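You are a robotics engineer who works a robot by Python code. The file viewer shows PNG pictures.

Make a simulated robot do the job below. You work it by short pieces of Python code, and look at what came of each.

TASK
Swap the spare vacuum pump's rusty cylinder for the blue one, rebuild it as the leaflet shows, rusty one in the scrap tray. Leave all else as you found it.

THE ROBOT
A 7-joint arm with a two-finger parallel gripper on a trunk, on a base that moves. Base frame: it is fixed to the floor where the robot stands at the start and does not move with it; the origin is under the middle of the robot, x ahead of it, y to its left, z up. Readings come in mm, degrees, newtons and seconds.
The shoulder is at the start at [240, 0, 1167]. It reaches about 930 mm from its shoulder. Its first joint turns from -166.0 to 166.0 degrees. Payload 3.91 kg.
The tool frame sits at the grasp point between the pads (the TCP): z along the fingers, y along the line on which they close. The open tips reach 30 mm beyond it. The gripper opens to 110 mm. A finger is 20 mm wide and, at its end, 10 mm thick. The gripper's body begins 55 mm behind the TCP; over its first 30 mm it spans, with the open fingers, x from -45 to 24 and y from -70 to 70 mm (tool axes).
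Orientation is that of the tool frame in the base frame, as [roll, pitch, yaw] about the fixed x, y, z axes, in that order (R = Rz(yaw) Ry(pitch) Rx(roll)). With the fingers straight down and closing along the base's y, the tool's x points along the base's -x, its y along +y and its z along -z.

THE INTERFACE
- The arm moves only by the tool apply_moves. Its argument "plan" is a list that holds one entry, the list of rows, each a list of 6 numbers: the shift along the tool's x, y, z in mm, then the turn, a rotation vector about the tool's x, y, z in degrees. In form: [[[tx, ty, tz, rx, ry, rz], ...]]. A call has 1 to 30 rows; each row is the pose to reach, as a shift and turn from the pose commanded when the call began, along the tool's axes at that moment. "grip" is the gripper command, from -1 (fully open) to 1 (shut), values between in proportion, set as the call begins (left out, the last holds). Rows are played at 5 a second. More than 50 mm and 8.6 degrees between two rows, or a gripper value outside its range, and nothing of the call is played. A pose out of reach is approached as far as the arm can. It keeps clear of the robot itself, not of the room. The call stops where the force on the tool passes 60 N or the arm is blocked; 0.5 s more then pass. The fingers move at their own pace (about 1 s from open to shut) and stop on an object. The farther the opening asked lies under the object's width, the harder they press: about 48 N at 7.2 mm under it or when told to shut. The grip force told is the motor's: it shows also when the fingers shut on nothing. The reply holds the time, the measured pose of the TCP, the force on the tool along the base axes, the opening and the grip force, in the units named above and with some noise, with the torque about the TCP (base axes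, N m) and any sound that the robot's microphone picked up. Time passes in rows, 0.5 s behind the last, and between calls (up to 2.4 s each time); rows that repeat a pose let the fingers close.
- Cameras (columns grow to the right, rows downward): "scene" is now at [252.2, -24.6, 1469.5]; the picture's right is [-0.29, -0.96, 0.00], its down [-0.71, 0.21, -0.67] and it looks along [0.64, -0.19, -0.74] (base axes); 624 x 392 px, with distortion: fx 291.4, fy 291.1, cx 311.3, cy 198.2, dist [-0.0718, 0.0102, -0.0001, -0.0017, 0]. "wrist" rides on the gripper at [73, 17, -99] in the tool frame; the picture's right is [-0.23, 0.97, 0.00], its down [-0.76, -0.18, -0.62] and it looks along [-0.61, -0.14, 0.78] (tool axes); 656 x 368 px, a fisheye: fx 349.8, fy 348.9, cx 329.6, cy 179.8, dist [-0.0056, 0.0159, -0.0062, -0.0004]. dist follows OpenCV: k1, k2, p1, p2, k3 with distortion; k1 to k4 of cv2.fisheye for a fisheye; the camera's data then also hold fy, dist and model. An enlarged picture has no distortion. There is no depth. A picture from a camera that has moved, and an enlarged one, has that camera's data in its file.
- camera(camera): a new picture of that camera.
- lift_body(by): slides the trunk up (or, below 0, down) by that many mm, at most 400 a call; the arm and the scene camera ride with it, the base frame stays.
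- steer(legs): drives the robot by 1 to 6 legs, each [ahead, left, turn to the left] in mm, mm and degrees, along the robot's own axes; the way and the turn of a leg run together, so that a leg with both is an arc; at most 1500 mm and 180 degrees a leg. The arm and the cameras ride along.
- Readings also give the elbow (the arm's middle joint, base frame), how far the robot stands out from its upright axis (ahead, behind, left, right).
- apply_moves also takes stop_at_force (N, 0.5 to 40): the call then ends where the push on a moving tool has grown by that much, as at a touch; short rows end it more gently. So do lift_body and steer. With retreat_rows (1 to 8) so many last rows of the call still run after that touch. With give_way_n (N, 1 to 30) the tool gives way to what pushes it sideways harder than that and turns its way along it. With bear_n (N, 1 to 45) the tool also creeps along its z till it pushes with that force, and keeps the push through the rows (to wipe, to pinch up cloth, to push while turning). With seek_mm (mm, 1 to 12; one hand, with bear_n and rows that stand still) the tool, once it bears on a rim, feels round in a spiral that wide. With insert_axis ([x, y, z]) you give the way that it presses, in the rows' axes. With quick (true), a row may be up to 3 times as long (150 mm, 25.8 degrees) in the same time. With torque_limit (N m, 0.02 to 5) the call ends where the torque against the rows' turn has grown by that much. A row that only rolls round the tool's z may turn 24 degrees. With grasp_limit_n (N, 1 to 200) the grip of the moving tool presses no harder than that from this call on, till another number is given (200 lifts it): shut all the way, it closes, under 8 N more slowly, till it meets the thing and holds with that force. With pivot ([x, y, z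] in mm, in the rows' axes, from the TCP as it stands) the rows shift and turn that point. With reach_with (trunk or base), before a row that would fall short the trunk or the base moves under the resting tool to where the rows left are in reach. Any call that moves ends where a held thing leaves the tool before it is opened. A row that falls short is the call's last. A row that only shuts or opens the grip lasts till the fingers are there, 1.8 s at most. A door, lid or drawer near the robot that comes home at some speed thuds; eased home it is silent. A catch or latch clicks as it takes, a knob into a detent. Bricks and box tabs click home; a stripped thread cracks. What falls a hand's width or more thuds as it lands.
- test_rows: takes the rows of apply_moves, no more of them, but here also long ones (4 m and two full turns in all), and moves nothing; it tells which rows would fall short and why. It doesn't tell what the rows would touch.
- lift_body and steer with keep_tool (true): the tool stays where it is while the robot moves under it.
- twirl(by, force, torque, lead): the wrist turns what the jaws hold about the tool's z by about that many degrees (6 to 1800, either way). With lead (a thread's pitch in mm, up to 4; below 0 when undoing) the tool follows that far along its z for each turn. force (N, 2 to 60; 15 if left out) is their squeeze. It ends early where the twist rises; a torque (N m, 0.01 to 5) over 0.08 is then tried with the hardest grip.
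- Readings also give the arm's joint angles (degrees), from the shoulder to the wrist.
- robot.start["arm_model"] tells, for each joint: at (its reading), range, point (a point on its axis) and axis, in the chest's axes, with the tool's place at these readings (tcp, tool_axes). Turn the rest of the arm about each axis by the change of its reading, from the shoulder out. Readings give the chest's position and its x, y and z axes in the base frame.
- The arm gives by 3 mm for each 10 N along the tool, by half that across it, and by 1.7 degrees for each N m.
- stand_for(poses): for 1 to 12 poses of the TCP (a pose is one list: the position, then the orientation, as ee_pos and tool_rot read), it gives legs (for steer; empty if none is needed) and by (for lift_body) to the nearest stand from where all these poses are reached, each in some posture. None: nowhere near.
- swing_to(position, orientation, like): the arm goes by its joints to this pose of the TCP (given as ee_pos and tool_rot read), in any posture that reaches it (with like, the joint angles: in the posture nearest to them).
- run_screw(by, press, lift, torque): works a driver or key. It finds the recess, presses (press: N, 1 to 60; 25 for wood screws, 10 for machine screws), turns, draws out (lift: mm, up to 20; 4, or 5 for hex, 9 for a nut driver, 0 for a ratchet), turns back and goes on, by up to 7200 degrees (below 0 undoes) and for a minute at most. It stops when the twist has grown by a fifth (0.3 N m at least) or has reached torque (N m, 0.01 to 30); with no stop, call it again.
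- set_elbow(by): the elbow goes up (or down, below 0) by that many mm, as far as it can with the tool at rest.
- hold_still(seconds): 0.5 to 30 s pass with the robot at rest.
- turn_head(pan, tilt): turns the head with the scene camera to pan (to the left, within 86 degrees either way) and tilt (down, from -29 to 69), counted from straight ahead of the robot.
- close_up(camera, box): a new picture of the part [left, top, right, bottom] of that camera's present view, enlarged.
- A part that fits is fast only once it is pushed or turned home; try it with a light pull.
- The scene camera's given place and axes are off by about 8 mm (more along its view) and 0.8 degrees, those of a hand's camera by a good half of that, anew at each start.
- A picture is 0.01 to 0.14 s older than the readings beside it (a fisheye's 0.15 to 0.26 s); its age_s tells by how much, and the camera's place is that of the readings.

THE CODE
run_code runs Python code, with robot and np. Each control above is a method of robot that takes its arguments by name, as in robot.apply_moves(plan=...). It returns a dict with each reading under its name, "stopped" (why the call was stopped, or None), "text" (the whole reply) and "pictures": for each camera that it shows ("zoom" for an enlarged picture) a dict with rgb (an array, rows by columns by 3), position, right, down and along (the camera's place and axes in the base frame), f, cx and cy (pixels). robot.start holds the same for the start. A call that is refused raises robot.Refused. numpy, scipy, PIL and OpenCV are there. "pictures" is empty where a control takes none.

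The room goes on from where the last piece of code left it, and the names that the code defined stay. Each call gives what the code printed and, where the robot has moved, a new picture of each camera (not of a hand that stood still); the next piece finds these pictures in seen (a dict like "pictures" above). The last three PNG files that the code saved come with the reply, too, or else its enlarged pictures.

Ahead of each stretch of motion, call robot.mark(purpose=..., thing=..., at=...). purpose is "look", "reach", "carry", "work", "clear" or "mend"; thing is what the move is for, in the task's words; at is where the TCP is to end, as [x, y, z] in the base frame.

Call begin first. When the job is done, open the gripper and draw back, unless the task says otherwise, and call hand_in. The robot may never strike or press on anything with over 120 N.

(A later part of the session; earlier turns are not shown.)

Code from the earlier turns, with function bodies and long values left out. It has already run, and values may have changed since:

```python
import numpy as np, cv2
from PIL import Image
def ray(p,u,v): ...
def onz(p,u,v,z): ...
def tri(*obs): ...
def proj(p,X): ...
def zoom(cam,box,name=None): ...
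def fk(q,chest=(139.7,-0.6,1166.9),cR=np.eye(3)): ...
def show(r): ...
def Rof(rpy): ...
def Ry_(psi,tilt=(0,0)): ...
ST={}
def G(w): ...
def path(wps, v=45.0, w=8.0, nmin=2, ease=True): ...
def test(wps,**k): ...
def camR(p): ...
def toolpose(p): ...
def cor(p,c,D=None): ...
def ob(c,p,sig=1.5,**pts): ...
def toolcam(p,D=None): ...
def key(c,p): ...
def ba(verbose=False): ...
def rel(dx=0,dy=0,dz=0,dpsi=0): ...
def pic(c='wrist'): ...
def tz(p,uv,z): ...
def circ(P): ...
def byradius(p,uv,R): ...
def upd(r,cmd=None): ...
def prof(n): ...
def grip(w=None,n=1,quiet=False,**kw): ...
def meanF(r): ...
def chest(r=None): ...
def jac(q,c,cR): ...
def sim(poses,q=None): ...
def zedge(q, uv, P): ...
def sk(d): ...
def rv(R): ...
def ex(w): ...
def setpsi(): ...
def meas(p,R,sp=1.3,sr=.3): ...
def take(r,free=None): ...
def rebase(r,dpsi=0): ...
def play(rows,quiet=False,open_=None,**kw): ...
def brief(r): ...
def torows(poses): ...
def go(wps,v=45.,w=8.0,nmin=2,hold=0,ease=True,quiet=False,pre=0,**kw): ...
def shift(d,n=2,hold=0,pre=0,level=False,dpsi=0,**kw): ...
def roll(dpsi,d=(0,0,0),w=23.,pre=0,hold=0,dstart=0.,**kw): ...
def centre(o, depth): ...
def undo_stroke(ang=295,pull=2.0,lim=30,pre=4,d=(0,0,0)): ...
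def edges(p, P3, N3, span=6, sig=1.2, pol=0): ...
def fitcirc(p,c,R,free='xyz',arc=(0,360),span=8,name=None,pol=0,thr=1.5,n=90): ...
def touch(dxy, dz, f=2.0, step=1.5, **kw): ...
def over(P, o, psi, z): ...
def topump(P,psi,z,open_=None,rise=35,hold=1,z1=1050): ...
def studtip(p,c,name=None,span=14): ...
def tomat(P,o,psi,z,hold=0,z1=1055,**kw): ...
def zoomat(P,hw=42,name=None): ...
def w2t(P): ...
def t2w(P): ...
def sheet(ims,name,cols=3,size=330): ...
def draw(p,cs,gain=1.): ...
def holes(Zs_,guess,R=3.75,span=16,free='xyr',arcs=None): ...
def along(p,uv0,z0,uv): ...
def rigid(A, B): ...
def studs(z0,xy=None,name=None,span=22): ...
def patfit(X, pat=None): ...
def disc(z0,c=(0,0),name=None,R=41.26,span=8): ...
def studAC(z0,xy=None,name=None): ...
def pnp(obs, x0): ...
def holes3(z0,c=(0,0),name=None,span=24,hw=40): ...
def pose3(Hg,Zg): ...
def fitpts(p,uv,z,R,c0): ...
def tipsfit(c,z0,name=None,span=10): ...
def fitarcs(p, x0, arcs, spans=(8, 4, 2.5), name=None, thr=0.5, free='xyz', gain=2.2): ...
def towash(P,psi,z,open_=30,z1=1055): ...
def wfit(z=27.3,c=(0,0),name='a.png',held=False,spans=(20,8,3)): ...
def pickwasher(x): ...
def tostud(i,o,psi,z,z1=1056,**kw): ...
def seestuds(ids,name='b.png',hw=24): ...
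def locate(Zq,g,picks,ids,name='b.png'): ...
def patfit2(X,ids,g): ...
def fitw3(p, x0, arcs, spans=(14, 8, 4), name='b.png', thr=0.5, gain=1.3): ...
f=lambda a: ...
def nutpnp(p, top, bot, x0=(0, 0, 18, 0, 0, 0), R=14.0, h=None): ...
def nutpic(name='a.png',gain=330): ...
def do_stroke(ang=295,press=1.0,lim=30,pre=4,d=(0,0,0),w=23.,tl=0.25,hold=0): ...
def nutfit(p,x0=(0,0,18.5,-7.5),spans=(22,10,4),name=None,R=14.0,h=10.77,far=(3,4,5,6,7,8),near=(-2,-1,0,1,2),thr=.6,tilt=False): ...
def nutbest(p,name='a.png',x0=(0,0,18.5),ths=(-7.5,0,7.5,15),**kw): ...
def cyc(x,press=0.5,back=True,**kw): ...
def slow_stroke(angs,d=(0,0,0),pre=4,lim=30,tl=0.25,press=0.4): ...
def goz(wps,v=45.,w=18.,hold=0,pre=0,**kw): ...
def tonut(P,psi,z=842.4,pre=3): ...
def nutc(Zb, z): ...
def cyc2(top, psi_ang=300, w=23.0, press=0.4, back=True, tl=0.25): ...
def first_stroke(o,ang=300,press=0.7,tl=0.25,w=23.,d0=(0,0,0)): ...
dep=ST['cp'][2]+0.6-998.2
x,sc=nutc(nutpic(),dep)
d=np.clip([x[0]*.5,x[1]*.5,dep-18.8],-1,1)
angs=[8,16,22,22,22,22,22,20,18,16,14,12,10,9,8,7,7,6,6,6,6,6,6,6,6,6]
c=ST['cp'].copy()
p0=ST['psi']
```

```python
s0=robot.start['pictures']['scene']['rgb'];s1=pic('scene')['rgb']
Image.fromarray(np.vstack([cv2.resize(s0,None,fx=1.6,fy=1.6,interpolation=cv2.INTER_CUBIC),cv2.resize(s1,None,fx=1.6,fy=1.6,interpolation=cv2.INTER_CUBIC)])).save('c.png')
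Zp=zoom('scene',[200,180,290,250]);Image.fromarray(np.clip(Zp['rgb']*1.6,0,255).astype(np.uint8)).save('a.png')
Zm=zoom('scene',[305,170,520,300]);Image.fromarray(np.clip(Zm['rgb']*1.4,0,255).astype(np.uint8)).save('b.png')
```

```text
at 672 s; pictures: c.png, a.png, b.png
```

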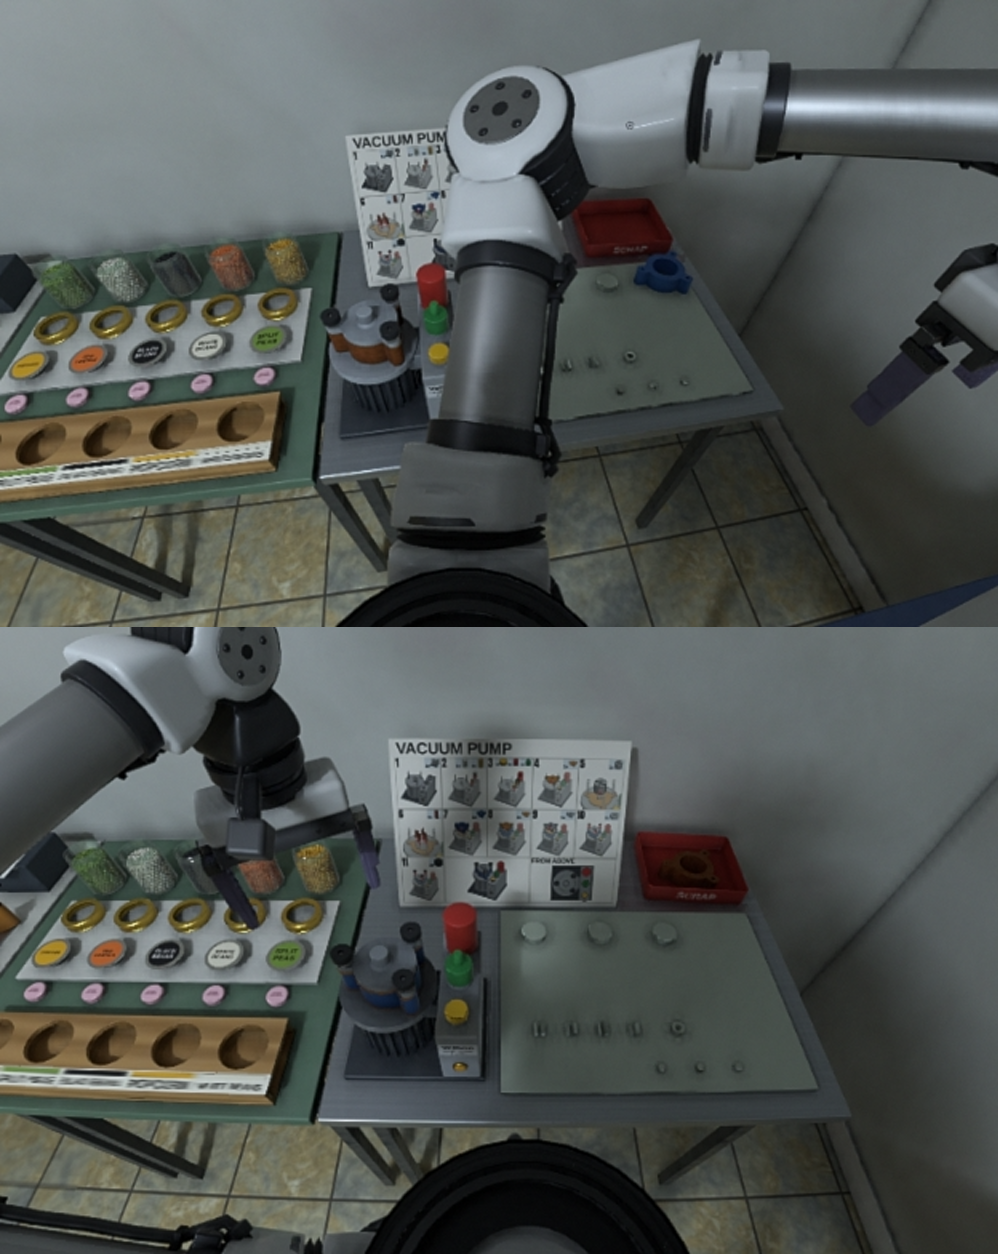

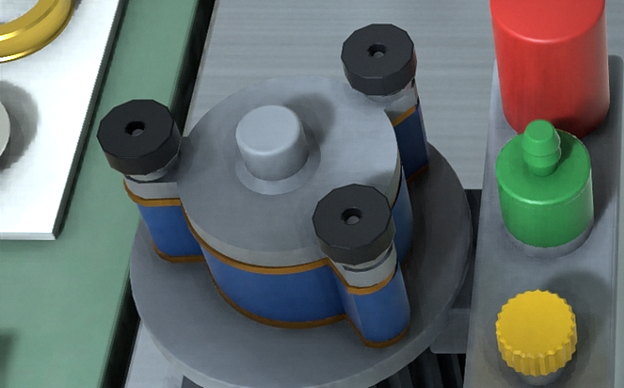

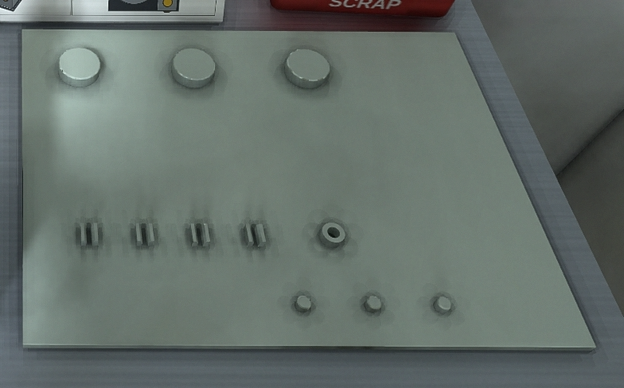

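Request:
hand_in()

```text
Handed in.
```

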